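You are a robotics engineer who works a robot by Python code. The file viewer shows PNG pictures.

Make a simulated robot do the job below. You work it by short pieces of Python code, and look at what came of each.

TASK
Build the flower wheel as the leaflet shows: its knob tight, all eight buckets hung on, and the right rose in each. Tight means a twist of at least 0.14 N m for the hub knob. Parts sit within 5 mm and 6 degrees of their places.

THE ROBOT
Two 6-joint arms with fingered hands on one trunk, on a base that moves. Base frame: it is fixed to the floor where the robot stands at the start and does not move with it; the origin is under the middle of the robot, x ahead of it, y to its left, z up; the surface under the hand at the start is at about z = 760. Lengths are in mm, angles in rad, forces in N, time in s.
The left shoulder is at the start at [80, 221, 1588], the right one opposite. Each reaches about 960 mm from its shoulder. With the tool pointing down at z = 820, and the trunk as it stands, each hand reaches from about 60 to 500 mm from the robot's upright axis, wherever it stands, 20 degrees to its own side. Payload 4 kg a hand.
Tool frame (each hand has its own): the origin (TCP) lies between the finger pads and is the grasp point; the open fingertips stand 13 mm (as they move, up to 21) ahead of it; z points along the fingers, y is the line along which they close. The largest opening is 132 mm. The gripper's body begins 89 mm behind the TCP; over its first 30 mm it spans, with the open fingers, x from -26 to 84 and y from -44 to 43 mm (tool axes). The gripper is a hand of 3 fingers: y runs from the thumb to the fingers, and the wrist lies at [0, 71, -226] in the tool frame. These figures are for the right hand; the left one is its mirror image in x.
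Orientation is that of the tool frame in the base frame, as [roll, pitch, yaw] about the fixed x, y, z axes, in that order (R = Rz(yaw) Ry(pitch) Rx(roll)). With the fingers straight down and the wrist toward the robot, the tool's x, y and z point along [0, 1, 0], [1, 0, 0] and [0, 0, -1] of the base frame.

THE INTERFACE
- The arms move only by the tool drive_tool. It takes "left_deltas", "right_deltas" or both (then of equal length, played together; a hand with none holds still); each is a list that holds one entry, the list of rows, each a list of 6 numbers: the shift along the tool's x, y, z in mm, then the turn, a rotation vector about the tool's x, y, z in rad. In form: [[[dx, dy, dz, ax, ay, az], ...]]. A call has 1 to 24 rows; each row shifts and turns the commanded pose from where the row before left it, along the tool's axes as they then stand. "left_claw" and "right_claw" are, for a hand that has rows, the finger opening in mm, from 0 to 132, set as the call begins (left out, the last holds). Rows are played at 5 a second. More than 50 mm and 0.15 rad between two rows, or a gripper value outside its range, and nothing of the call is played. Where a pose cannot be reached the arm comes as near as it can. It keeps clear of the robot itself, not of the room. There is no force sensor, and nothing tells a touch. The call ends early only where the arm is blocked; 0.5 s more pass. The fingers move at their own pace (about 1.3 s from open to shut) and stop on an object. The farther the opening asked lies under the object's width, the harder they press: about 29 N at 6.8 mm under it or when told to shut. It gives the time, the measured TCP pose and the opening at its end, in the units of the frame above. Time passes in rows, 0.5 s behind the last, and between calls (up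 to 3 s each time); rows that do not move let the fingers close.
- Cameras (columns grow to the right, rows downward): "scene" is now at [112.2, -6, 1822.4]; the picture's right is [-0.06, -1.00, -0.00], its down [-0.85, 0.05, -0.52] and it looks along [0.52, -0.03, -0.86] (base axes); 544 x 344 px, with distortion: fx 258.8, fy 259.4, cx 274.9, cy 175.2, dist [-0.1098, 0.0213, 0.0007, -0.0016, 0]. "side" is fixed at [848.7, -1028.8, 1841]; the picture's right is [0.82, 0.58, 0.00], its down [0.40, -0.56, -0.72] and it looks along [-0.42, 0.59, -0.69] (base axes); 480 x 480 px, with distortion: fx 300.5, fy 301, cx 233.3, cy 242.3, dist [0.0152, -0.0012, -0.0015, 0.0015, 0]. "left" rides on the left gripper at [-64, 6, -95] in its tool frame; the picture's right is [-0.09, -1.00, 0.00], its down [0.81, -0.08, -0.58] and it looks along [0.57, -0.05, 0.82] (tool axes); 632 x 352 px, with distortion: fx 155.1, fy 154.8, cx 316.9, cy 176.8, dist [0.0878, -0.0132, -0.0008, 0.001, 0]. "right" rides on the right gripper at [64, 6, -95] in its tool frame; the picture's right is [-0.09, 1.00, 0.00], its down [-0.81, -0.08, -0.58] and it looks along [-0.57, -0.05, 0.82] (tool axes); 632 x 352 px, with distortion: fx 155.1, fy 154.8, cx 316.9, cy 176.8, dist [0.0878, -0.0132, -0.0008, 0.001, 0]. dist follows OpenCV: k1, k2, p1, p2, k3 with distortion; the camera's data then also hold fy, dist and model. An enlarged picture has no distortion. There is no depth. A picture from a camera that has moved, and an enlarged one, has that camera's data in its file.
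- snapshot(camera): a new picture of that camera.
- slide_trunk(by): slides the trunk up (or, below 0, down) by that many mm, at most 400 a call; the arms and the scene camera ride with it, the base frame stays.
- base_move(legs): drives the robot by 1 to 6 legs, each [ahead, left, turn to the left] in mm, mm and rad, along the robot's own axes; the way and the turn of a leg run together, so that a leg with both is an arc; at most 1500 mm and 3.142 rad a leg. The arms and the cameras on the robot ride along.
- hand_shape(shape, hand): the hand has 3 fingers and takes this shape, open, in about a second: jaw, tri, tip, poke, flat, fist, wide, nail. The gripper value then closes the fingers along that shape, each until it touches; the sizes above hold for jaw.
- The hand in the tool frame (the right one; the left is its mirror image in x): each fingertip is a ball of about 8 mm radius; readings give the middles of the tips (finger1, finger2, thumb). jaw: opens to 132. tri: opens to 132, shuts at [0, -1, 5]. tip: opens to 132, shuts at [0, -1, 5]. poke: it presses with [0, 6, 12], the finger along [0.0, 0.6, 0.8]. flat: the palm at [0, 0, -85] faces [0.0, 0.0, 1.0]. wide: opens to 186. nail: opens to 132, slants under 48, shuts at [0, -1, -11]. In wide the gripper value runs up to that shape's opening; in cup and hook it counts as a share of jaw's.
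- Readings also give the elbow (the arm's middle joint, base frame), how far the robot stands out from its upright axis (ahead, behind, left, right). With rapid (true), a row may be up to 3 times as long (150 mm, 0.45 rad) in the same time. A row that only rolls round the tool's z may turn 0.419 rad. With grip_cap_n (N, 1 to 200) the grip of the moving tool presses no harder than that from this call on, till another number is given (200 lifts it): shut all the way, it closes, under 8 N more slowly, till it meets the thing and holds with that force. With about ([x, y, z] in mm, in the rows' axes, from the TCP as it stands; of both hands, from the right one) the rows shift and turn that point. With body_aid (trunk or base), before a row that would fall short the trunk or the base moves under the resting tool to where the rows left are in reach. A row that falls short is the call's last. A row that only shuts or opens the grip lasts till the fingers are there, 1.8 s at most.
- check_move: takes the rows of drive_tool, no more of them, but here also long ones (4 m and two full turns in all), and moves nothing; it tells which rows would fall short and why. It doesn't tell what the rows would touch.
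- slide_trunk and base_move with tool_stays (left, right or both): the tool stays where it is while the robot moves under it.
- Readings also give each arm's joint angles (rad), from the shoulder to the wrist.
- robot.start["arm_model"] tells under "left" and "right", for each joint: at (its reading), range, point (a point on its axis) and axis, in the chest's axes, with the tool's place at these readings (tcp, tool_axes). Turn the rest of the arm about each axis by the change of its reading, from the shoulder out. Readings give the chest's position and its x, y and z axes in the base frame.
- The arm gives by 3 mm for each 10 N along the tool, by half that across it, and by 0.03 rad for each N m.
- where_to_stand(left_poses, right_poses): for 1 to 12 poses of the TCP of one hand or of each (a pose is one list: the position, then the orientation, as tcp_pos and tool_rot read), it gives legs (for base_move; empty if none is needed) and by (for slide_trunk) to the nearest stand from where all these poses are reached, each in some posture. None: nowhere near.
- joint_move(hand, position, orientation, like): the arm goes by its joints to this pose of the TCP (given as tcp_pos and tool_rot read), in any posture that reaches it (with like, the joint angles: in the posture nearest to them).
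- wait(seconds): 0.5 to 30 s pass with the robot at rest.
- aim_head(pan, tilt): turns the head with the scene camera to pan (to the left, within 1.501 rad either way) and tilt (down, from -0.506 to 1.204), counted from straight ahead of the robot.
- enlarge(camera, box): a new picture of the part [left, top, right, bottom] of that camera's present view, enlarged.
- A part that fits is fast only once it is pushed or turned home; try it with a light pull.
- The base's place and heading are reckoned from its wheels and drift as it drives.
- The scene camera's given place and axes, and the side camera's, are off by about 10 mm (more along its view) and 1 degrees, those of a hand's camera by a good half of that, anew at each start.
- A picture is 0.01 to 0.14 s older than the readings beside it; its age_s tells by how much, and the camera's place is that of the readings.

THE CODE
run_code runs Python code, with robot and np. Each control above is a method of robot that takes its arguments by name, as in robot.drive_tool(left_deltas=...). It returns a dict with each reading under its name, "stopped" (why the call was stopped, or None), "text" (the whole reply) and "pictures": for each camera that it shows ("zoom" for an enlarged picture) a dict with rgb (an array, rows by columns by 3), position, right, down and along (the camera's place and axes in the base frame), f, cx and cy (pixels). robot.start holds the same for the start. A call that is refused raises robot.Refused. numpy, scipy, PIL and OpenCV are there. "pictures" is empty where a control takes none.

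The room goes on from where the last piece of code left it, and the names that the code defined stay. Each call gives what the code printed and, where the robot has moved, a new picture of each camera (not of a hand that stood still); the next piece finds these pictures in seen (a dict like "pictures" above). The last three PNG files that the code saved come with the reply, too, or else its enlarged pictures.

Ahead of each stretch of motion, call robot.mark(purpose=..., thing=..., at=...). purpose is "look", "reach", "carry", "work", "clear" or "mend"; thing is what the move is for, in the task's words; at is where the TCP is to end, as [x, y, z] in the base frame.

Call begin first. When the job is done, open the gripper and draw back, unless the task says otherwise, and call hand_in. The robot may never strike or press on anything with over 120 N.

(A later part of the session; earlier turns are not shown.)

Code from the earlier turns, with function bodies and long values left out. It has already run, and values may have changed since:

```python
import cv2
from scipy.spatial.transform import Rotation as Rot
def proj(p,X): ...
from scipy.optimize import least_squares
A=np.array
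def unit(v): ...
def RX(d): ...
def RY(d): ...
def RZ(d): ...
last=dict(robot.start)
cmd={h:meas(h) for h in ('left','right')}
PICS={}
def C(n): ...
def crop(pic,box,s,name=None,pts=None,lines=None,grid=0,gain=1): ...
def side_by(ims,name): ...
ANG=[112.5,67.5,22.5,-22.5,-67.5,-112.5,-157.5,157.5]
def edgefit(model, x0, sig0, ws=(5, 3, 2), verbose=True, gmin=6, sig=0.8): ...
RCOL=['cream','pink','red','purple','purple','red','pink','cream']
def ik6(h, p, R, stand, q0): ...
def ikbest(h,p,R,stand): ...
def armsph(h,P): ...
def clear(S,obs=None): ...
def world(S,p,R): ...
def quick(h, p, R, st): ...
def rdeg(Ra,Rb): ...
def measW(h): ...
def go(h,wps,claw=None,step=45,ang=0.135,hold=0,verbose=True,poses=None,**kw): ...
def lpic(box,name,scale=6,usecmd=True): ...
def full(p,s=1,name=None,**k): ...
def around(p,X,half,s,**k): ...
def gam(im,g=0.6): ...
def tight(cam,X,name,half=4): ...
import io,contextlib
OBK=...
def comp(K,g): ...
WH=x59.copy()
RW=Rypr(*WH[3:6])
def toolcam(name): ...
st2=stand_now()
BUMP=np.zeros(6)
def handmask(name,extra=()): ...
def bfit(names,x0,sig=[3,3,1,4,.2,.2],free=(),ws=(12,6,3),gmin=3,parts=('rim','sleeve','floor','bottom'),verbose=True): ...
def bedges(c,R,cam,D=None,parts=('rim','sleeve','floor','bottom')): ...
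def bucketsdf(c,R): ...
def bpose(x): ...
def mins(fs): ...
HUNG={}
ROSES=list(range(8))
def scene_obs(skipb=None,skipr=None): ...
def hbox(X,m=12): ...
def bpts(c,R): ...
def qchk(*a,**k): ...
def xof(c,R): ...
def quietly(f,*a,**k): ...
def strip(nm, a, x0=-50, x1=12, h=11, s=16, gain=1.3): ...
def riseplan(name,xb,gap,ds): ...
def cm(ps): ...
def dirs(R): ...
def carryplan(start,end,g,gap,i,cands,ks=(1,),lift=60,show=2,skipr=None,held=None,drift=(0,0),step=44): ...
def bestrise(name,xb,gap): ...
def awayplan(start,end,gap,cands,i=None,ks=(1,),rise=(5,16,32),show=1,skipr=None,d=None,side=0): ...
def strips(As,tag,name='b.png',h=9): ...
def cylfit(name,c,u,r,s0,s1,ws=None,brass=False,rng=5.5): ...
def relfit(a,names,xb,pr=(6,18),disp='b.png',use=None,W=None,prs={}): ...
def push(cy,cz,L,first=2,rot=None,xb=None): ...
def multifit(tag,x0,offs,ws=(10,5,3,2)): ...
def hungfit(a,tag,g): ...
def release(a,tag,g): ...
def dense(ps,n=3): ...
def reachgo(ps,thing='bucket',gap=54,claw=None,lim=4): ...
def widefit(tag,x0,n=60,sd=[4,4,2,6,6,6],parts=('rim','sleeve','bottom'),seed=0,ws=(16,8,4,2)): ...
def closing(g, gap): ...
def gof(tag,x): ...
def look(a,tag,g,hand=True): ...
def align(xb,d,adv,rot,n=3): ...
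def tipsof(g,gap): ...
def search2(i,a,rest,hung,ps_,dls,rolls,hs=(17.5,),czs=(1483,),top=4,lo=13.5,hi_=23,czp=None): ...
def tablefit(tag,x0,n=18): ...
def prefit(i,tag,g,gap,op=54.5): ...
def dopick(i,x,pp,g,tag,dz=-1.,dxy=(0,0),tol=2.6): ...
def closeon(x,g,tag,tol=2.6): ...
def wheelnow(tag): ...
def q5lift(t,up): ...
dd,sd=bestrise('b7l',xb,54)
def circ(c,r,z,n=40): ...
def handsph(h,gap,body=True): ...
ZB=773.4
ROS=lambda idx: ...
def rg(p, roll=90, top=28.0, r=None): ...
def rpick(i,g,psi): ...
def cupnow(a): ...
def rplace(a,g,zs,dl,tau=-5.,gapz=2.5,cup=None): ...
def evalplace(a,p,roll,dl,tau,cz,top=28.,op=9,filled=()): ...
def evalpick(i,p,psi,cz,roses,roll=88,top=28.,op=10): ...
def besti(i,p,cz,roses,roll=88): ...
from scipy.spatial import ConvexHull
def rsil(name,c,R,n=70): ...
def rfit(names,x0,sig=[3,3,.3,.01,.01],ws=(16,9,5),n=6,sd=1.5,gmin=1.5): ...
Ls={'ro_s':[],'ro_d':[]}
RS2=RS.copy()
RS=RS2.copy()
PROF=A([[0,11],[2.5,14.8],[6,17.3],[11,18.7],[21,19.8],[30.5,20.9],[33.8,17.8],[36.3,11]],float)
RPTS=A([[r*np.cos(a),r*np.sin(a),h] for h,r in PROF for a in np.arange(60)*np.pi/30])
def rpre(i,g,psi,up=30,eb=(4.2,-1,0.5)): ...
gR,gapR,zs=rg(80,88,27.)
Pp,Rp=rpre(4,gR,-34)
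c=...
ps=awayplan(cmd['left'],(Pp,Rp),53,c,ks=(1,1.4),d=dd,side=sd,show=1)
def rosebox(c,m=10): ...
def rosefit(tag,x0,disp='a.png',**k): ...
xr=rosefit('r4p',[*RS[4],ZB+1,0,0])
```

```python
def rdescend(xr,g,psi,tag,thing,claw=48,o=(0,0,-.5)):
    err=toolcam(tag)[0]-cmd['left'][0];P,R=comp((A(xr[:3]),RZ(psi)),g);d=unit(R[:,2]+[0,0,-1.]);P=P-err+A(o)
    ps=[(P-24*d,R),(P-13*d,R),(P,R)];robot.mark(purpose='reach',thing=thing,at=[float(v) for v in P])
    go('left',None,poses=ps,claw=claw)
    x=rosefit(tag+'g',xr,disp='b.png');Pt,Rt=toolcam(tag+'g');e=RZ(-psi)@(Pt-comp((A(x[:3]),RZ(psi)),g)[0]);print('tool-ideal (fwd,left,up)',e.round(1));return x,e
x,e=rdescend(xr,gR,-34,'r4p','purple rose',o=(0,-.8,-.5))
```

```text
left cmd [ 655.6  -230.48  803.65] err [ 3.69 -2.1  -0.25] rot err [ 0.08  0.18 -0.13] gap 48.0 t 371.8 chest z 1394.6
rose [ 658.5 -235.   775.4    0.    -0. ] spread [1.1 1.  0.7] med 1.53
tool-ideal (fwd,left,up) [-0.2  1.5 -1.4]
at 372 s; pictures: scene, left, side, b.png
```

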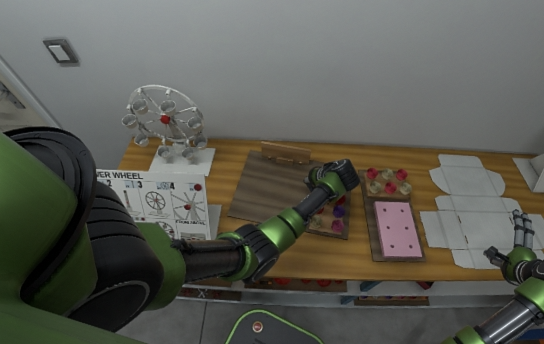

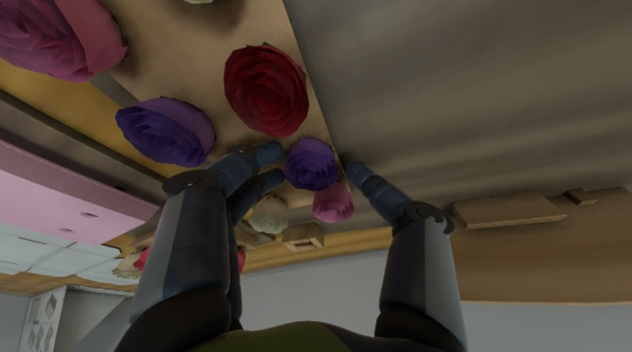

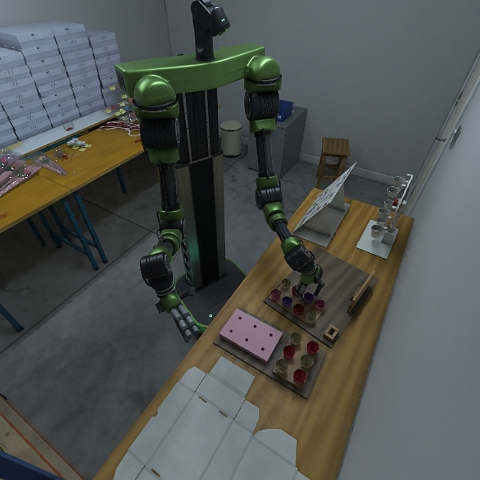

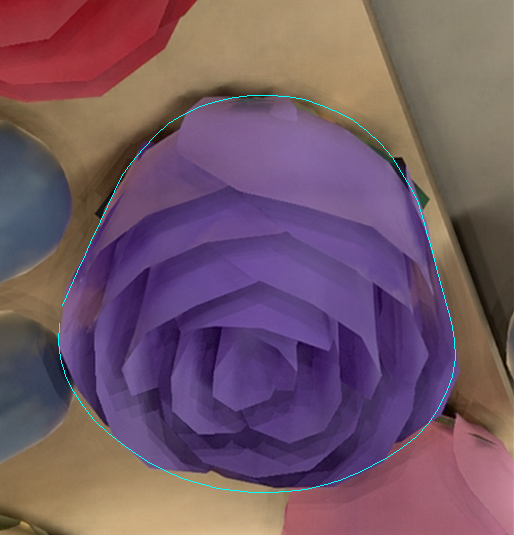

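```python
go('left',None,poses=[cmd['left']],claw=20,grip_cap_n=5);print(last['left_fingertips'])
xc=rosefit('r4c',[x[0]+.8,x[1]+1.2,x[2],0,0],sig=[3,3,1,.01,.01])
tight('side',A(xc[:3])+[0,0,25],'r4cd');gam(around('r4cd',A(xc[:3])+[0,0,25],100,3.2,gain=1.4),.75).save('b.png')
Pt,Rt=toolcam('r4c');T=Pt+A(last['left_fingertips'])@Rt.T-xc[:3];print(np.c_[np.hypot(T[:,0],T[:,1]),np.degrees(np.arctan2(T[:,1],T[:,0])),T[:,2]].round(1))
```

```text
left cmd [ 655.6  -230.48  803.65] err [ 6.38 -3.82  0.25] rot err [ 0.08  0.18 -0.13] gap 37.8 t 372.7 chest z 1394.6
[[-11.6, 26.5, 6.4], [12.6, 27.4, 5.4], [0.0, -27.0, 3.1]]
rose [ 659.9 -233.2  776.5   -0.     0. ] spread [0.8 1.1 0.5] med 1.84
(np.float64(139.0), np.float64(140.0), np.float64(339.0), np.float64(340.0))
[[  28.  -142.9   19.3]
 [  30.4  -95.2   24.4]
 [  27.3   56.    24.2]]
at 373 s; pictures: scene, left, side, a.png, b.png
```

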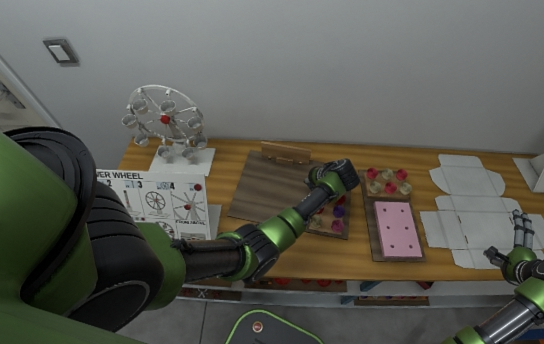

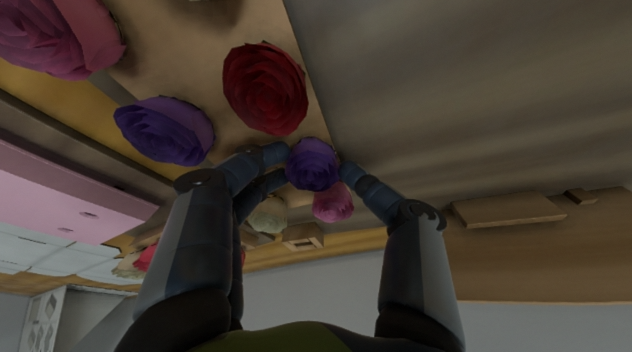

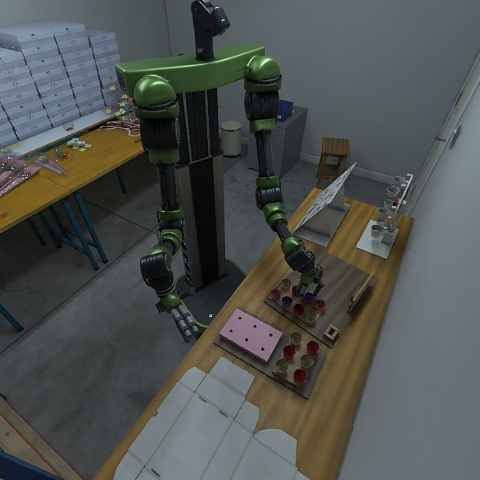

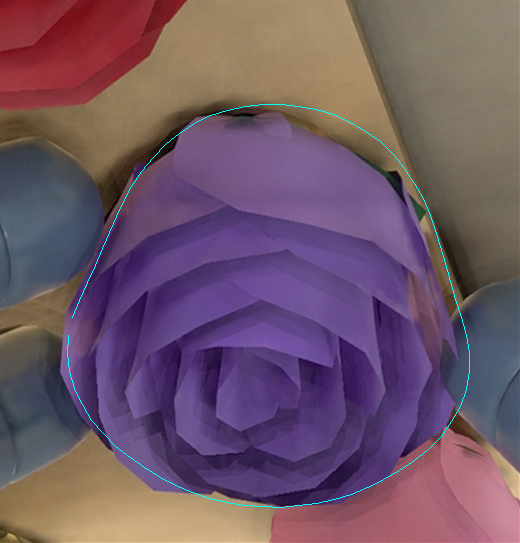

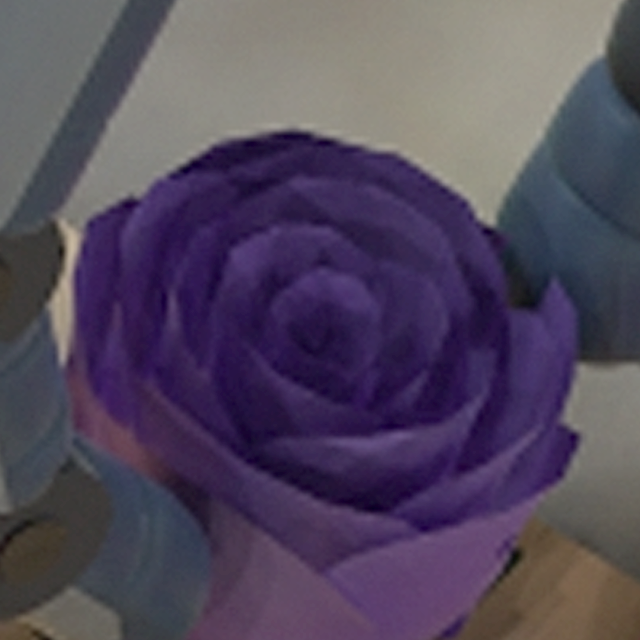

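```python
RR=21.
def ring_center(T):
    return least_squares(lambda c:np.hypot(*(T[:,:2]-c[:2]).T)-c[2],[*T[:,:2].mean(0),28]).x
def rosegrip(tag,xr):
    # tool pose in the frame of the upright rose (x along the tool's heading)
    Pt,Rt=toolcam(tag);T=Pt+A(last['left_fingertips'])@Rt.T;c=ring_center(T);ctr=A([*(c[:2]+xr[:2])/2,xr[2]]);psi=np.degrees(np.arctan2(-Rt[1,0]*np.sign(-Rt[2,2])*-1,-Rt[0,0]*np.sign(-Rt[2,2])*-1))
    psi=np.degrees(np.arctan2(Rt[1,0],Rt[0,0]));Q=RZ(psi);print('ring',c.round(1),'fit',xr[:3].round(1),'psi %.1f'%psi,'tip heights',(T[:,2]-ctr[2]).round(1));return Q.T@(Pt-ctr),Q.T@Rt
def rsph(g):
    S=A([[r*np.cos(a),r*np.sin(a),z,rr] for a in np.arange(10)*np.pi/5 for r,z,rr in((11,6.5,6.5),(13,16,6.5),(15,27,6.3))]+[[0,0,27,9.5]],float);return np.c_[(S[:,:3]-g[0])@g[1],S[:,3]]
def roseat(cup,g,dl,depth,fwd=0,tau=-5.,lat=0):
    c,Rc=cup;R=Rot.from_rotvec(np.radians(tau)*RW[:,1]).as_matrix()@RZ(WH[3]+dl)
    o=c+Rc@[fwd,lat,28.3]-R[:,2]*depth;return comp((o,R),g)
def maxdepth(cup,g,dl,tau=-5.,gap=38,clr=2.5):
    H=handsph('left',gap,False);sd=bucketsdf(*cup)
    for d in np.arange(20,-3,-.5):
        if clear(world(H,*roseat(cup,g,dl,d,-1,tau)),{'o':sd})['o']>=clr: return d
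    return -3
xr4=A([x[0],x[1],774.8]);g=rosegrip('r4c',xr4);print(g[0],gR[0],rdeg(g[1],gR[1]),maxdepth(HUNG[112.5],g,-15))
Ph,Rh_=roseat(HUNG[112.5],g,-15,-10,-9);Ph=Ph-A([5,-1.5,-.5]);print(Ph)
c=[[[665,-120,z0],[x1,100,z1],[x2,290,z2]] for z0 in(890,) for x1,z1 in((690,1000),(695,1040)) for x2,z2 in((705,1135),(700,1120),(715,1140))]
ps=carryplan(cmd['left'],(Ph,Rh_),g,38,None,c,ks=(.8,1),lift=52,skipr=4,held=rsph(g),show=2)
```

```text
ring [ 661.8 -235.6   28.3] fit [ 658.5 -235.   774.8] psi -32.0 tip heights [20.9 26.1 25.9]
[-0.91  1.89 29.08] [-0.88  1.09 29.69] [ 0.04  0.18 -2.02] 11.5
[ 743.97  393.98 1118.82]
19 [[665, -120, 890], [690, 100, 1000], [715, 290, 1140]] 0.8 n 20 e 0.0 ext 630 dq 0.13 q5 -1.86 | wheel 31@18 board 29@0 roses 1@0 hung 23@14 | held: wheel 18@19 board 15@0 roses 11@0 hung 11@19 | q [ 0.9  0.7  1.6 -0.4 -1.6 -2.4]
19 [[665, -120, 890], [690, 100, 1000], [715, 290, 1140]] 1 n 20 e 0.0 ext 630 dq 0.13 q5 -1.86 | wheel 31@18 board 29@0 roses 1@0 hung 23@14 | held: wheel 18@19 board 15@0 roses 11@0 hung 11@19 | q [ 0.9  0.7  1.6 -0.4 -1.6 -2.4]
at 373 s; pictures: none, as the robot has not moved
```

```python
robot.mark(purpose='carry',thing='purple rose',at=[float(v) for v in Ph])
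go('left',None,poses=ps);ROSES.remove(4)
def heldrose(tag,g):
    Pt,Rt=toolcam(tag);R=Rt@g[1].T;return Pt-R@g[0],R
def rlook(a,tag,g):
    c,Rc=HUNG[a];Rr=cmd['left'][1]@g[1].T;cr=measW('left')[0]-Rr@g[0]
    lpic(hbox(np.vstack([bpts(c,Rc),cr+RPTS[::9]@Rr.T]),8),tag);handmask(tag);tight('side',c+[0,0,35],tag+'d');tight('scene',c+[0,0,35],tag+'s')
    cr,Rr=heldrose(tag,g);S=rsil(tag,cr,Rr);pose=lambda x:cr+A(x)
    best=[]
    for o in([0,0,0],[1,1,0],[-1,1,0],[1,-1,0],[-1,-1,0]):
        x,t=quietly(edgefit,lambda x:[(tag,pose(x)+S@Rr.T)],o,[1.5,1.5,.3],ws=(14,8,5),gmin=1.5,sig=1.5);best.append(x)
    xs=np.median(best,0);Lr=pose(xs)+S@Rr.T;m=PICS[tag]['mask'].astype(np.uint8);cv2.fillPoly(m,[proj(C(tag),Lr).astype(np.int32)],1);PICS[tag]['mask']=cv2.dilate(m,np.ones((13,13),np.uint8))>0
    res=[];rs=np.random.RandomState(1);x0=xof(c,Rc)
    for k in range(24):
        x1=(x0 if k<14 else res[0][1]).copy();x1[:3]+=rs.randn(3)*(2.2 if k<14 else .8)*(k>0);x1[3:]=x0[3:]
        (x,L),t=quietly(bfit,[tag],x1,sig=[3,3,3,.4,.3,.4],ws=(14,7,3,2),parts=('rim','sleeve','bottom','wall'));res.append((int(t.split('inl')[1].split()[0]),x,L));res.sort(key=lambda t:-t[0])
    n,xc,L=res[0];print('cup',xc.round(1),'- nominal',(xc-x0)[:3].round(1),[r_[0] for r_ in res[:6]],'| rose image shift',xs.round(1))
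    cc,Rcc=bpose(xc);cr2=cr+xs*.6;rel=Rcc.T@(cr2-cc)-[0,0,28.3];print('rose bottom rel. to rim centre',rel.round(1))
    gam(full(PICS[tag],1.1,gain=1.4,lines=[e for _,e in L]+[Lr]),.8).save('a.png')
    with contextlib.redirect_stdout(io.StringIO()): side_by([gam(around(nm,c+[0,0,35],hh,230/hh,gain=1.3,lines=bedges(cc,Rcc,C(nm)['position'],parts=('rim','sleeve','bottom'))+[cr2+rsil(nm,cr2,Rr)@Rr.T]),.85) for nm,hh in((tag+'d',140),(tag+'s',160))],'b.png')
    Pt,Rt=toolcam(tag);return (cc,Rcc),(Rr.T@(Pt-cr2),g[1])
cup,g2=rlook(112.5,'r4h',g)
```

```text
left cmd [ 743.97  393.98 1118.82] err [ 5.24 -1.01 -1.52] rot err [-0.05 -0.13 -0.26] gap 37.1 t 378.0 chest z 1393.8
cup [ 762.4  390.9 1053.3    0.2   -5.7   -0.5] - nominal [-1.9  0.   1.3] [75, 57, 57, 57, 56, 56] | rose image shift [1.9 0.4 0.3]
rose bottom rel. to rim centre [-6.5  0.6  8.4]
at 378 s; pictures: scene, left, side, a.png, b.png
```

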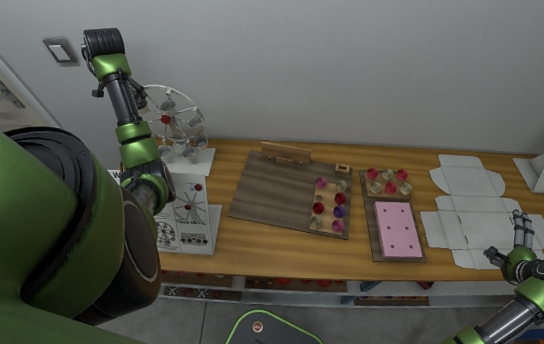

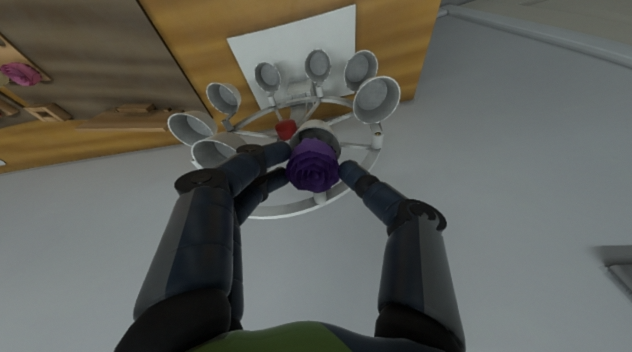

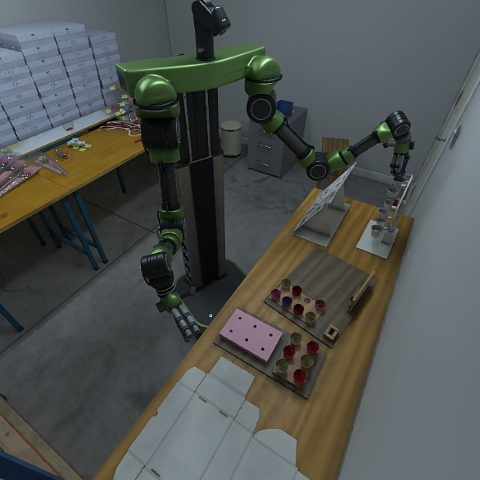

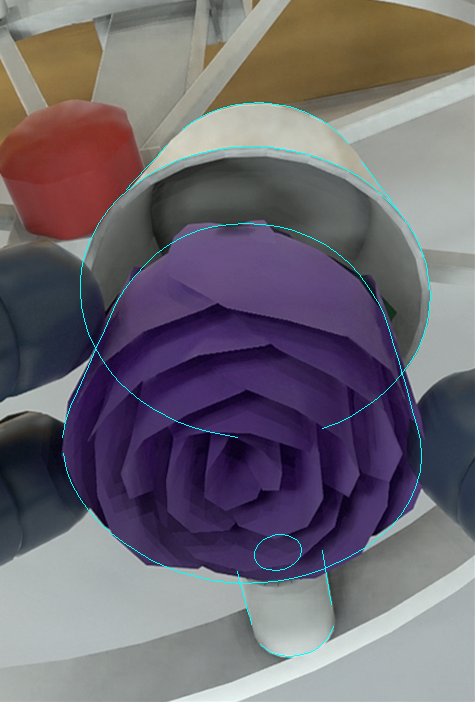

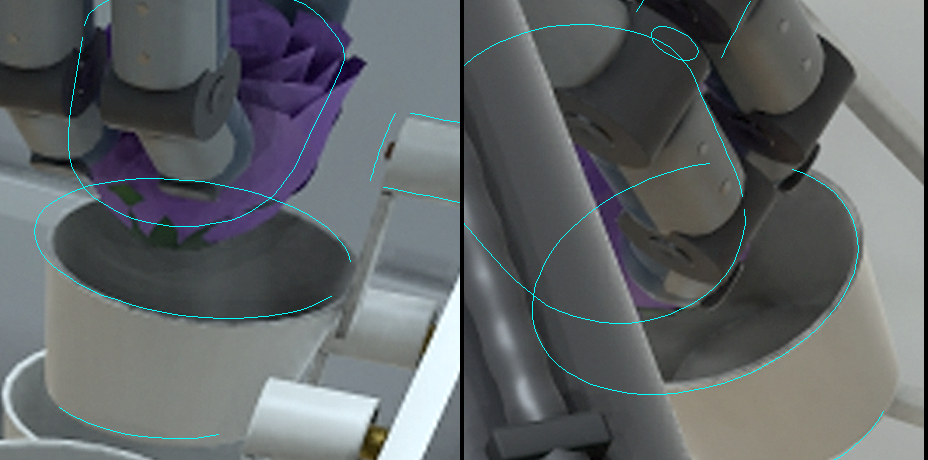

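```python
def rlower(a,tag,cup,g,dl,thing,fwd=-2.,tau=-5.,clr=2.5,o=(0,0,0)):
    err=toolcam(tag)[0]-cmd['left'][0];dep=maxdepth(cup,g,dl,tau,clr=clr);print('depth',dep)
    ps=[roseat(cup,g,dl,d_,f_,tau) for d_,f_ in((min(0,dep-6),fwd-2.5),(dep,fwd))];ps=[(P-err+A(o),R) for P,R in ps];print('move',(ps[-1][0]-cmd['left'][0]).round(1),rdeg(ps[-1][1],cmd['left'][1]))
    robot.mark(purpose='carry',thing=thing,at=[float(v) for v in ps[-1][0]]);go('left',None,poses=ps)
def rview(a,tag,name='b.png'):
    c,Rc=HUNG[a];lpic(hbox(bpts(c,Rc),14),tag);tight('side',c+[0,0,30],tag+'d');tight('scene',c+[0,0,30],tag+'s')
    with contextlib.redirect_stdout(io.StringIO()): side_by([gam(full(PICS[tag],460/PICS[tag]['rgb'].shape[0],gain=1.4),.8)]+[gam(around(nm,c+[0,0,30],hh,230/hh,gain=1.3),.85) for nm,hh in((tag+'d',150),(tag+'s',165))],name)
rlower(112.5,'r4h',cup,g2,-15,'purple rose',fwd=-2.3,clr=3.2);rview(112.5,'r4i')
```

```text
depth 11.0
move [  6.1  -0.7 -18.8] [-0. -0. -0.]
left cmd [ 750.04  393.26 1099.98] err [ 5.27 -1.92 -2.18] rot err [-0.05 -0.13 -0.26] gap 37.1 t 378.9 chest z 1393.8
at 379 s; pictures: scene, left, side, b.png
```

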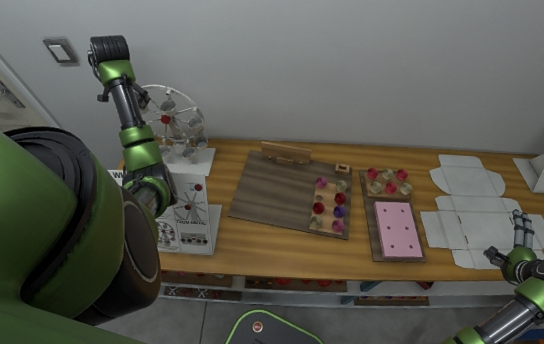

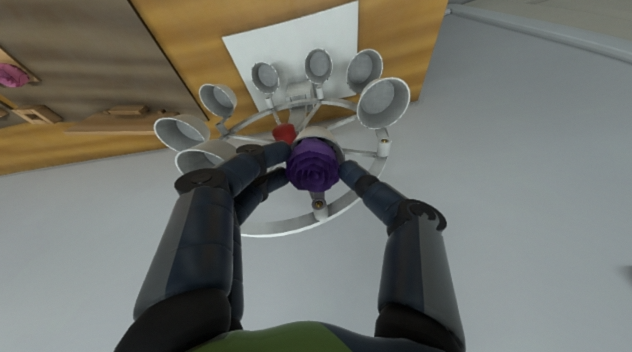

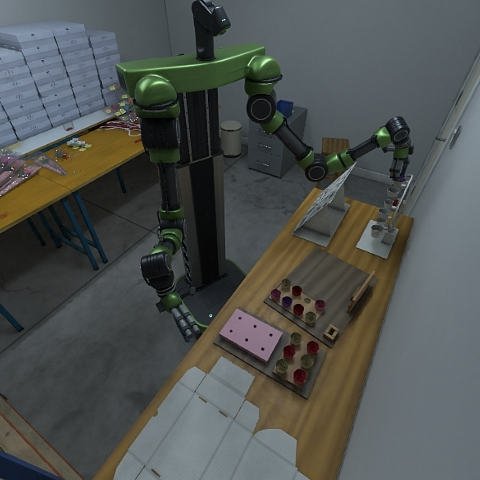

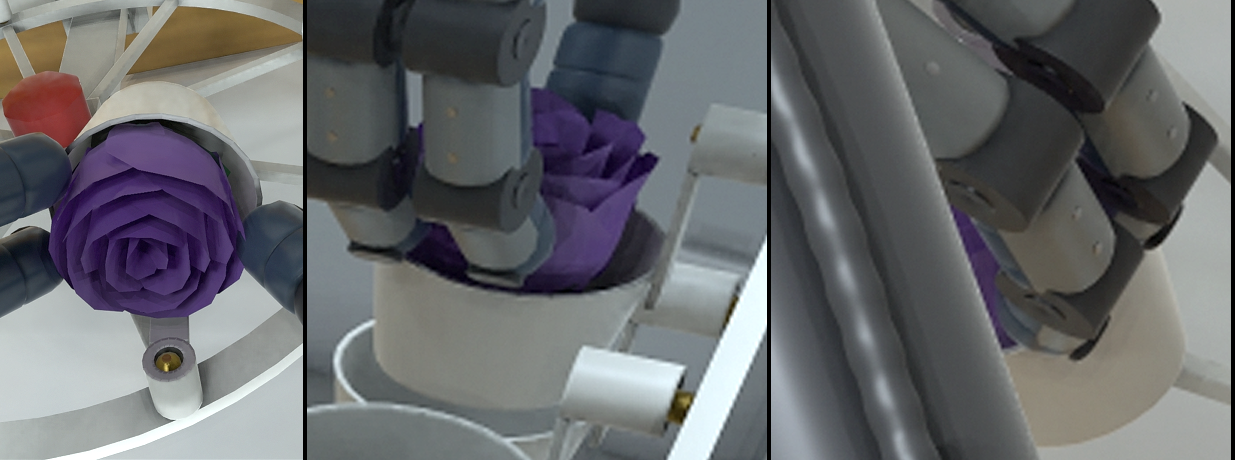

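```python
robot.mark(purpose='clear',thing='purple rose',at=[float(v) for v in cmd['left'][0]])
go('left',None,poses=[cmd['left']],claw=50);rview(112.5,'r4j');strip('r4jd',112.5).save('c.png')
```

```text
left cmd [ 750.04  393.26 1099.98] err [ 5.07 -1.62 -2.08] rot err [-0.05 -0.13 -0.26] gap 48.9 t 380.1 chest z 1393.8
at 380 s; pictures: scene, left, side, b.png, c.png
```

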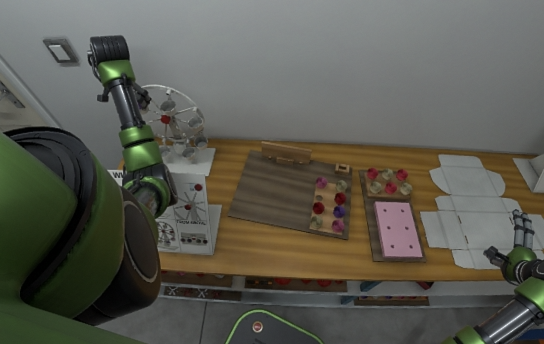

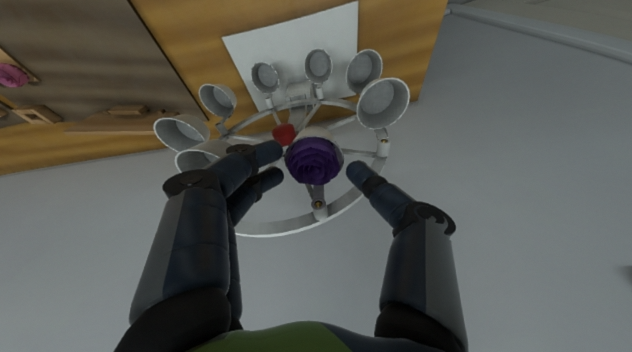

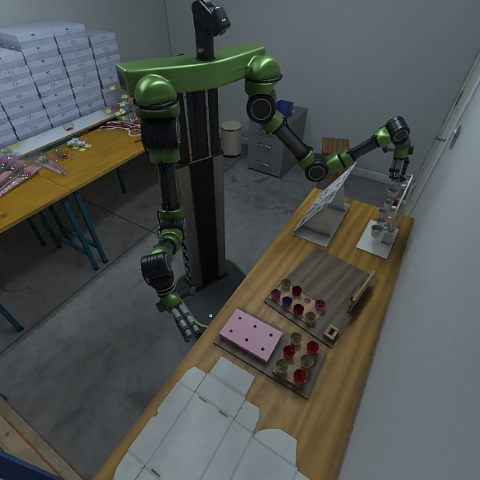

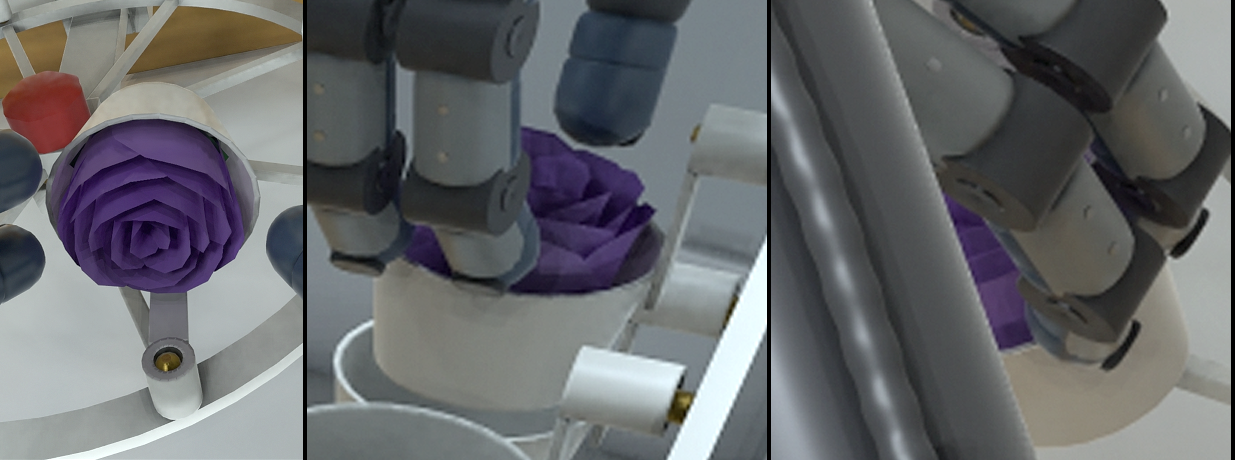

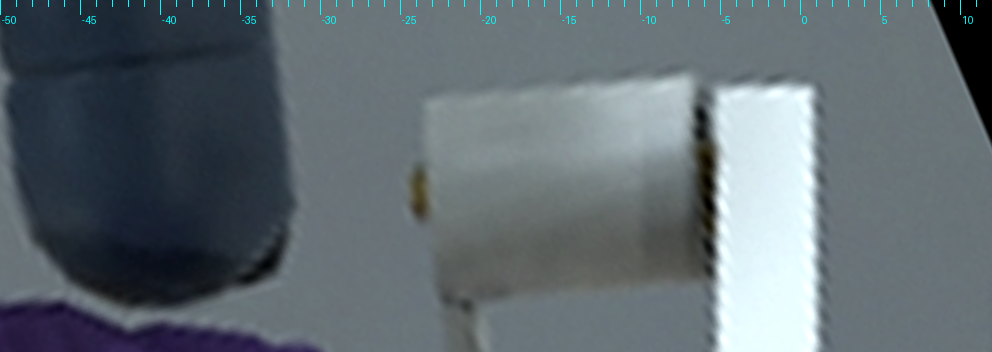

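```python
FILLED={112.5}
def rosesdf(c,R):
    def f(X):
        Y=(X-c)@R;d=np.c_[np.hypot(Y[:,0],Y[:,1])-21,np.abs(Y[:,2]-25)-16];return np.linalg.norm(np.maximum(d,0),axis=1)+np.minimum(d.max(1),0)
    return f
_so0=scene_obs
def scene_obs(skipb=None,skipr=None):
    o=_so0(skipb,skipr);o['hung']=mins([bucketsdf(*v) for v in HUNG.values()]+[rosesdf(*HUNG[a]) for a in FILLED]);return o
def picktable(i,ps_,cz,roll=88,top=28.):
    for p in ps_:
        r=[(evalpick(i,p,psi,cz,ROSES,roll,top),psi) for psi in range(-70,31,7)];print(p,' '.join('%d:r%.0f,e%.0f,q%.2f'%(psi,o['ros'],o['ext'],o['q5']) for o,psi in r if o))
def placetable(a,ps_,cz,dls=(-40,-30,-20,-10,0,10,20,30),roll=88,top=28.,tau=-5):
    for p in ps_:
        r=[(evalplace(a,p,roll,dl,tau,cz,top),dl) for dl in dls];print(p,' | '.join('%d: lf%.0f wh%.0f o%.0f s%.0f d%.0f q%.2f'%(dl,o['lf'],o['wh'],o['oth'],o['strap'],o['depth'],o['q5']) for o,dl in r if o and o['score']>.6))
picktable(5,(70,66),1394);placetable(22.5,(74,70,66),1394)
picktable(6,(70,66),1394);placetable(157.5,(74,70,66),1394,dls=(-50,-40,-30,-20,-10,0))
```

```text
70 -70:r-13,e621,q-1.11 -63:r-11,e624,q-1.19 -56:r-10,e629,q-1.27 -49:r-5,e635,q-1.35 -42:r-2,e642,q-1.43 -35:r2,e650,q-1.51 -28:r6,e658,q-1.59 -21:r11,e668,q-1.67 -14:r15,e678,q-1.73 -7:r16,e689,q-1.79 0:r13,e699,q-1.84 7:r12,e710,q-1.88
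66 -70:r-14,e615,q-1.05 -63:r-12,e617,q-1.12 -56:r-11,e621,q-1.21 -49:r-7,e627,q-1.29 -42:r-3,e634,q-1.38 -35:r0,e642,q-1.47 -28:r4,e651,q-1.56 -21:r9,e661,q-1.64 -14:r14,e672,q-1.71 -7:r14,e683,q-1.77 0:r11,e695,q-1.83 7:r10,e707,q-1.87
74 20: lf44 wh15 o9 s9 d10 q-1.94
70 20: lf43 wh16 o11 s10 d9 q-1.89
66 10: lf48 wh20 o5 s14 d7 q-1.74 | 20: lf44 wh15 o15 s10 d7 q-1.85
70 -70:r25,e628,q-1.01 -63:r23,e629,q-1.08 -56:r20,e632,q-1.15 -49:r17,e637,q-1.23 -42:r13,e642,q-1.31 -35:r9,e649,q-1.39 -28:r6,e657,q-1.47 -21:r4,e665,q-1.55 -14:r3,e675,q-1.63 -7:r4,e685,q-1.69 0:r3,e695,q-1.75 7:r0,e706,q-1.80
66 -70:r24,e623,q-0.95 -63:r23,e623,q-1.02 -56:r20,e625,q-1.09 -49:r17,e629,q-1.17 -42:r14,e634,q-1.26 -35:r11,e641,q-1.34 -28:r7,e649,q-1.43 -21:r5,e658,q-1.52 -14:r3,e668,q-1.60 -7:r3,e678,q-1.67 0:r4,e690,q-1.73 7:r-0,e701,q-1.79 14:r-2,e713,q-1.82
74 -40: lf73 wh18 o13 s12 d11 q-1.25 | -30: lf70 wh23 o6 s16 d11 q-1.27
70 -40: lf73 wh18 o15 s12 d9 q-1.22 | -30: lf70 wh23 o8 s16 d9 q-1.24
66 -40: lf74 wh18 o17 s12 d7 q-1.20 | -30: lf71 wh23 o10 s16 d7 q-1.20
at 380 s; pictures: none, as the robot has not moved
```

```python
def upback(k=.5):
    R=cmd['left'][1];f=unit(A([R[0,2],R[1,2],0]));return unit(A([0,0,1.])-k*f)
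gR,gapR,zs=rg(70,88,29.5);print(gapR,zs);PSI=-12;Pp,Rp=rpre(5,gR,PSI,up=30,eb=(4.2,-4,0))
c=[[o,[x1,230,z1],[x2,0,z2],[645,-270,885]] for o in([-25,-10,5],[-22,-25,8]) for x1,z1 in((690,1120),(690,1090)) for x2,z2 in((685,990),(680,950))]
BUMP[4]=.1;ps=awayplan(cmd['left'],(Pp,Rp),49,c,ks=(1,1.4),d=upback(.7),rise=(10,26),show=1);BUMP[:]=0
reachgo(ps,'red rose',49)
xr=rosefit('r5p',[*RS[5],ZB+1,0,0]);print(xr[:2]-RS[5],toolcam('r5p')[0]-cmd['left'][0])
def seatcheck(a,tag):
    c,Rc=HUNG[a];tight('side',c+[0,0,30],tag+'d');tight('scene',c+[0,0,30],tag+'s');nm=[tag+'d',tag+'s']
    with contextlib.redirect_stdout(io.StringIO()): return [gam(around(n,c+[0,0,30],hh,200/hh,gain=1.3),.85) for n,hh in zip(nm,(150,165))]
side_by(seatcheck(112.5,'q1'),'b.png')
```

```text
38.191848595232955 [21.3  29.5  25.68]
23 [[-25, -10, 5], [690, 230, 1120], [685, 0, 990], [645, -270, 885]] 1 n 20 e 0.0 ext 660 dq 0.22 q5 -1.92 | wheel 37@0 roses 7@19 hung 9@0 | held:  | q [-0.5  0.5  1.  -0.7 -1.8 -0.8]
last stretch {'roses': 7}
left cmd [ 641.41 -306.12  832.71] err [6.01 0.4  3.79] rot err [-0.11 -0.05  0.2 ] gap 49.1 t 385.4 chest z 1394.2
rose [ 650.9 -311.4  774.9   -0.    -0. ] spread [1.2 1.2 0.9] med 1.3
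[-1.24  1.06] [ 4.41 -0.14  2.75]
at 385 s; pictures: scene, left, side, a.png, b.png
```

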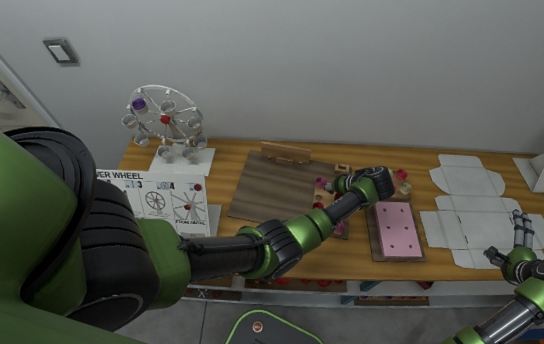

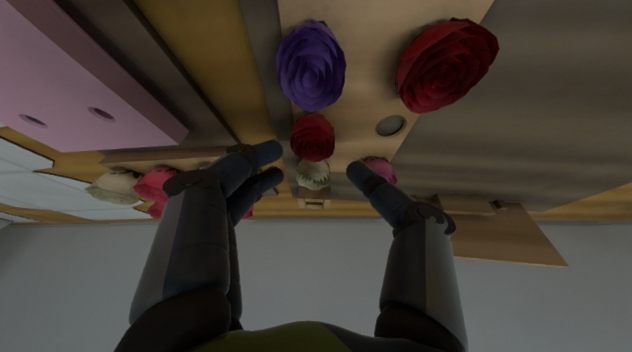

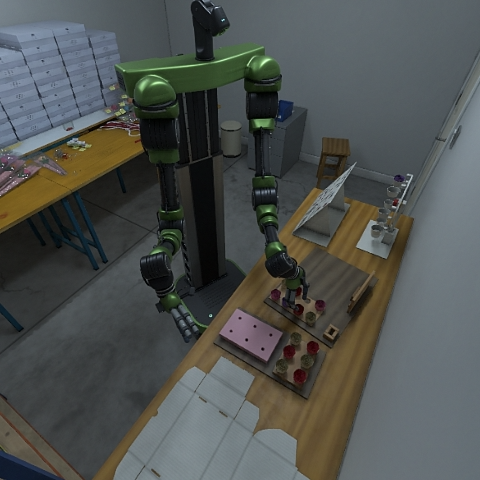

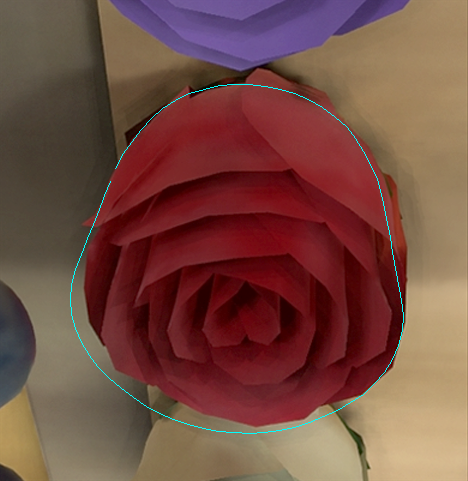

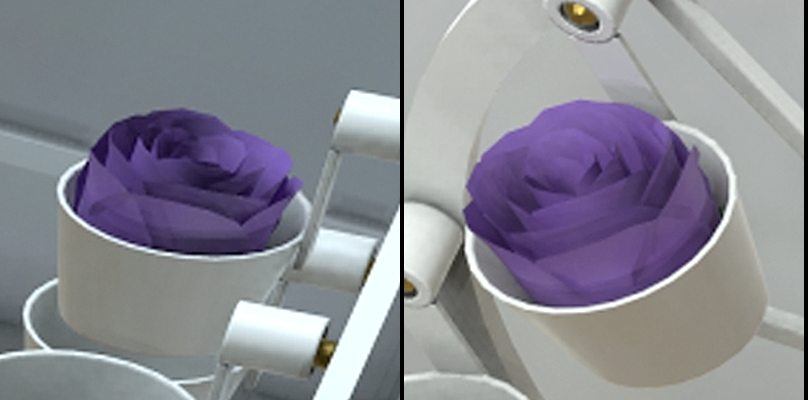

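```python
def rclose(x,e,tag,lim=3.2):
    assert np.hypot(e[0],e[1])<lim and abs(e[2])<3, 'off centre'
    go('left',None,poses=[cmd['left']],claw=20,grip_cap_n=5);T=A(last['left_fingertips']);print(T.tolist())
    c=A(x[:3]);lpic(rosebox(c,14),tag);side_by([gam(full(PICS[tag[:-1]+'pg'],.9,gain=1.4),.75),gam(full(PICS[tag],.9,gain=1.4),.75)],'a.png')
def gripof(g,e,psi):
    # grip in the rose's frame: as planned, the fore-aft and height errors kept, centred sideways by the tips
    T=A(last['left_fingertips'])@g[1].T;c=ring_center(T);p=g[0]+e;p[:2]=.5*p[:2]+.5*(-c[:2]);print('grip',p.round(1),'ring r %.1f'%c[2],'tip heights',(p[2]+T[:,2]).round(1));return p,g[1]
gR,gapR,zs=rg(70,88,27.5);xr[1]+=.8;xr[2]=774.6
x,e=rdescend(xr,gR,PSI,'r5p','red rose',claw=None,o=(0,0,0))
rclose(x,e,'r5c');g=gripof(gR,e,PSI)
```

```text
left cmd [ 645.06 -309.2   799.62] err [ 6.54 -0.54  1.58] rot err [-0.11 -0.05  0.2 ] gap 49.1 t 386.5 chest z 1394.2
rose [ 651.8 -311.4  773.5    0.     0. ] spread [0.9 1.4 0.7] med 1.85
tool-ideal (fwd,left,up) [-0.5  0.4 -0.6]
left cmd [ 645.06 -309.2   799.62] err [ 6.44 -0.54  1.48] rot err [-0.11 -0.05  0.2 ] gap 37.9 t 387.6 chest z 1394.2
[[-11.9, 26.4, 5.7], [12.6, 25.5, 5.5], [-0.5, -28.1, 3.5]]
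grip [-1.6  0.8 27.2] ring r 28.3 tip heights [18.1 26.6 23.4]
at 388 s; pictures: scene, left, side, b.png, a.png
```

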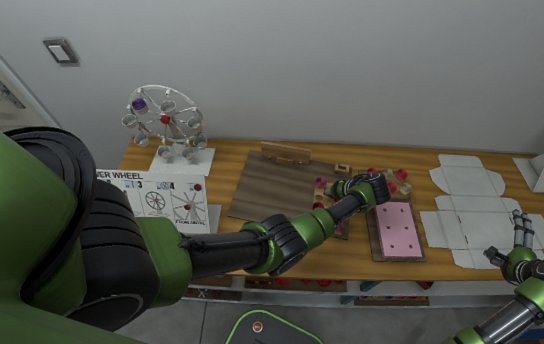

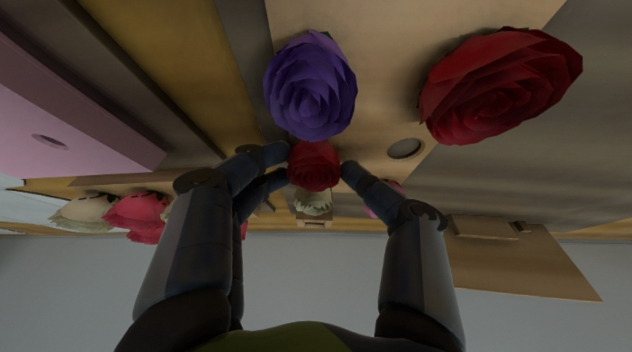

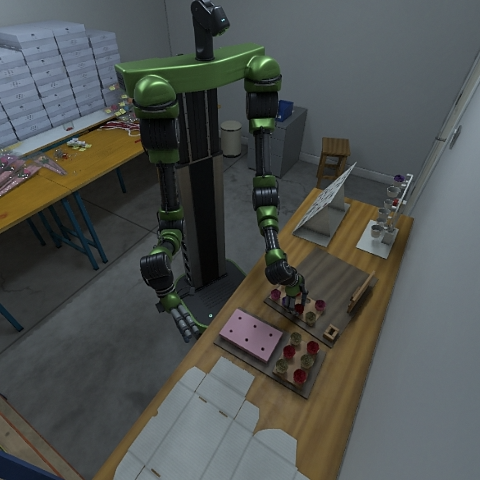

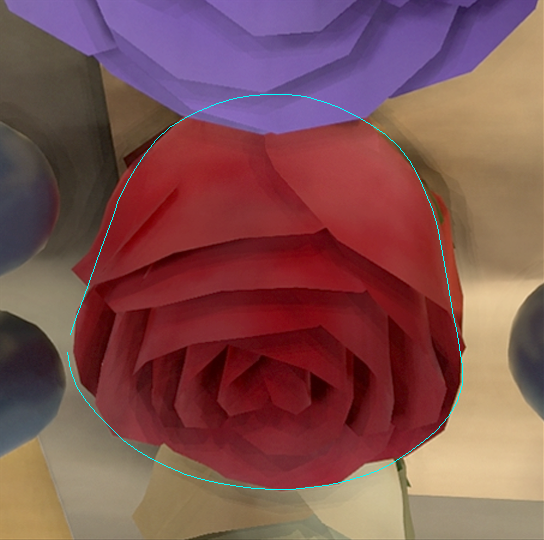

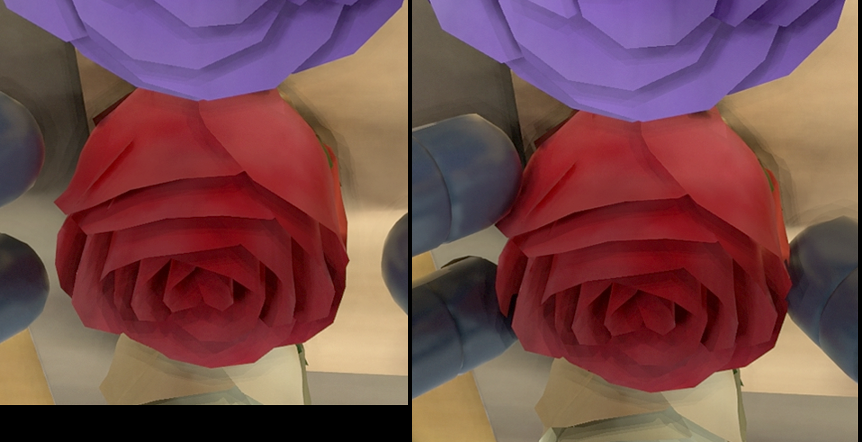

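```python
def rsph(g):
    S=A([[r*np.cos(a),r*np.sin(a),z,rr] for a in np.arange(10)*np.pi/5 for r,z,rr in((11,6.5,6.5),(14,16,6.5),(15,27,6.3))]+[[0,0,27,9.5],[0,0,4,9]],float);return np.c_[(S[:,:3]-g[0])@g[1],S[:,3]]
def rcarry(a,g,dl,i,cands,eb=(4.5,0,0),up=11,fwd=-10,ks=(.8,1,1.3),bumps=(0,),lift=50,tau=-5.,show=2,drift=(0,0)):
    Ph,Rh=roseat(HUNG[a],g,dl,-up,fwd,tau);Ph=Ph-A(eb);print(Ph,'depth',maxdepth(HUNG[a],g,dl,tau));out=[]
    for b in bumps:
        BUMP[4]=b
        try: ps,t=quietly(carryplan,cmd['left'],(Ph,Rh),g,38,None,cands,ks=ks,lift=lift,skipr=i,held=rsph(g),show=1,drift=drift)
        finally: BUMP[:]=0
        print(b,t.strip());out.append((float(t.split()[0])-10*b,ps))
    return max(out,key=lambda t:t[0])[1]
c=[[[655,-200,z0],[x1,20,z1],[x2,150,z2]] for z0 in(880,) for x1,z1 in((690,950),(690,990)) for x2,z2 in((715,1045),(705,1035),(722,1055))]
ps=rcarry(22.5,g,19,5,c,bumps=(0,.15,.3));t=cm(ps)
```

```text
[ 747.16  220.7  1046.97] depth 8.0
0 17 [[655, -200, 880], [690, 20, 950], [722, 150, 1055]] 0.8 n 17 e 0.0 ext 676 dq 0.17 q5 -2.00 | wheel 19@16 board 23@0 roses 12@0 hung 15@16 | held: wheel 18@16 board 8@0 roses 10@0 hung 6@16 | q [ 0.5  0.5  1.8 -0.8 -1.9 -1.5]
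0.15 18 [[655, -200, 880], [690, 20, 950], [722, 150, 1055]] 1.3 n 17 e 0.0 ext 676 dq 0.19 q5 -1.93 | wheel 19@16 board 23@0 roses 12@0 hung 15@16 | held: wheel 18@16 board 8@0 roses 10@0 hung 6@16 | q [ 0.5  0.5  1.8 -0.8 -1.9 -1.5]
0.3 18 [[655, -200, 880], [690, 20, 950], [722, 150, 1055]] 0.8 n 17 e 0.0 ext 676 dq 0.23 q5 -1.93 | wheel 19@16 board 23@0 roses 12@0 hung 15@16 | held: wheel 18@16 board 8@0 roses 10@0 hung 6@16 | q [ 0.5  0.5  1.8 -0.8 -1.9 -1.5]
every row is in reach
left fingertips at the last pose, as now bent (base frame): [[752.0, 195.0, 1039.0], [771.0, 204.0, 1048.0], [740.0, 250.0, 1042.0]]
at 388 s; pictures: scene, side
```

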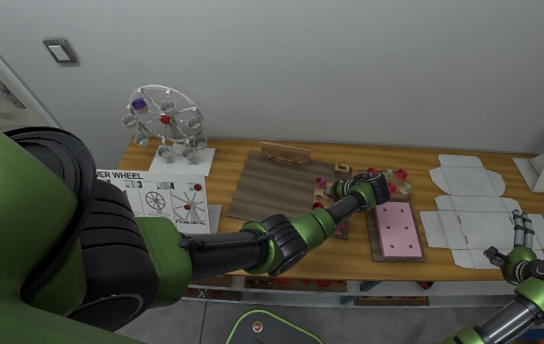

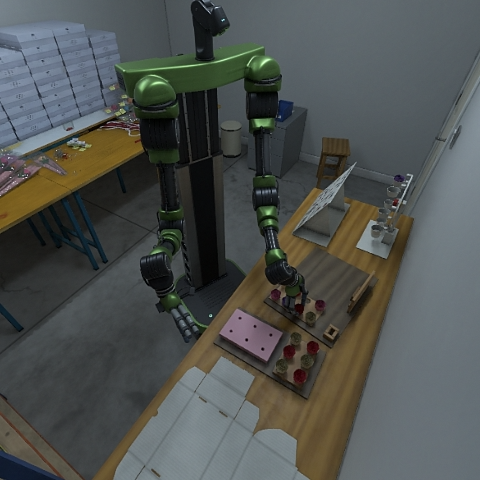

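```python
def rgo(ps,g,i,thing,lim=4.5):
    w,m,mh=qchk(dense(ps[-5:]),38,held=rsph(g),skipr=i);print('last stretch',round(w,1),{k:v[0] for k,v in m.items() if v[0]<25},{k:v[0] for k,v in mh.items() if v[0]<25})
    assert w<.6 and min(v[0] for v in list(m.values())+list(mh.values()))>=lim
    robot.mark(purpose='carry',thing=thing,at=[float(v) for v in ps[-1][0]]);go('left',None,poses=ps);ROSES.remove(i)
ps=rcarry(22.5,g,19,5,[[[655,-200,880],[690,10,960],[720,140,1062]]],bumps=(.25,),ks=(1,))
rgo(ps,g,5,'red rose');cup,g2=rlook(22.5,'r5h',g)
```

```text
[ 747.16  220.7  1046.97] depth 8.0
0.25 18 [[655, -200, 880], [690, 10, 960], [720, 140, 1062]] 1 n 17 e 0.0 ext 676 dq 0.20 q5 -1.93 | wheel 19@16 board 23@0 roses 12@0 hung 15@16 | held: wheel 18@16 board 8@0 roses 10@0 hung 6@16 | q [ 0.5  0.5  1.8 -0.8 -1.9 -1.5]
last stretch 0.0 {'wheel': 19, 'hung': 15} {'wheel': 18, 'hung': 6}
left cmd [ 747.16  220.7  1046.97] err [ 5.06 -1.25  0.53] rot err [-0.08  0.15 -0.01] gap 37.6 t 392.3 chest z 1394.6
cup [768.5 218.6 983.1   1.2  -6.4  -3.7] - nominal [-0.8 -2.5  1.3] [70, 70, 70, 70, 69, 69] | rose image shift [0.2 0.7 0.5]
rose bottom rel. to rim centre [-8.6 -0.5 10.2]
at 392 s; pictures: scene, left, side, a.png, b.png
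```

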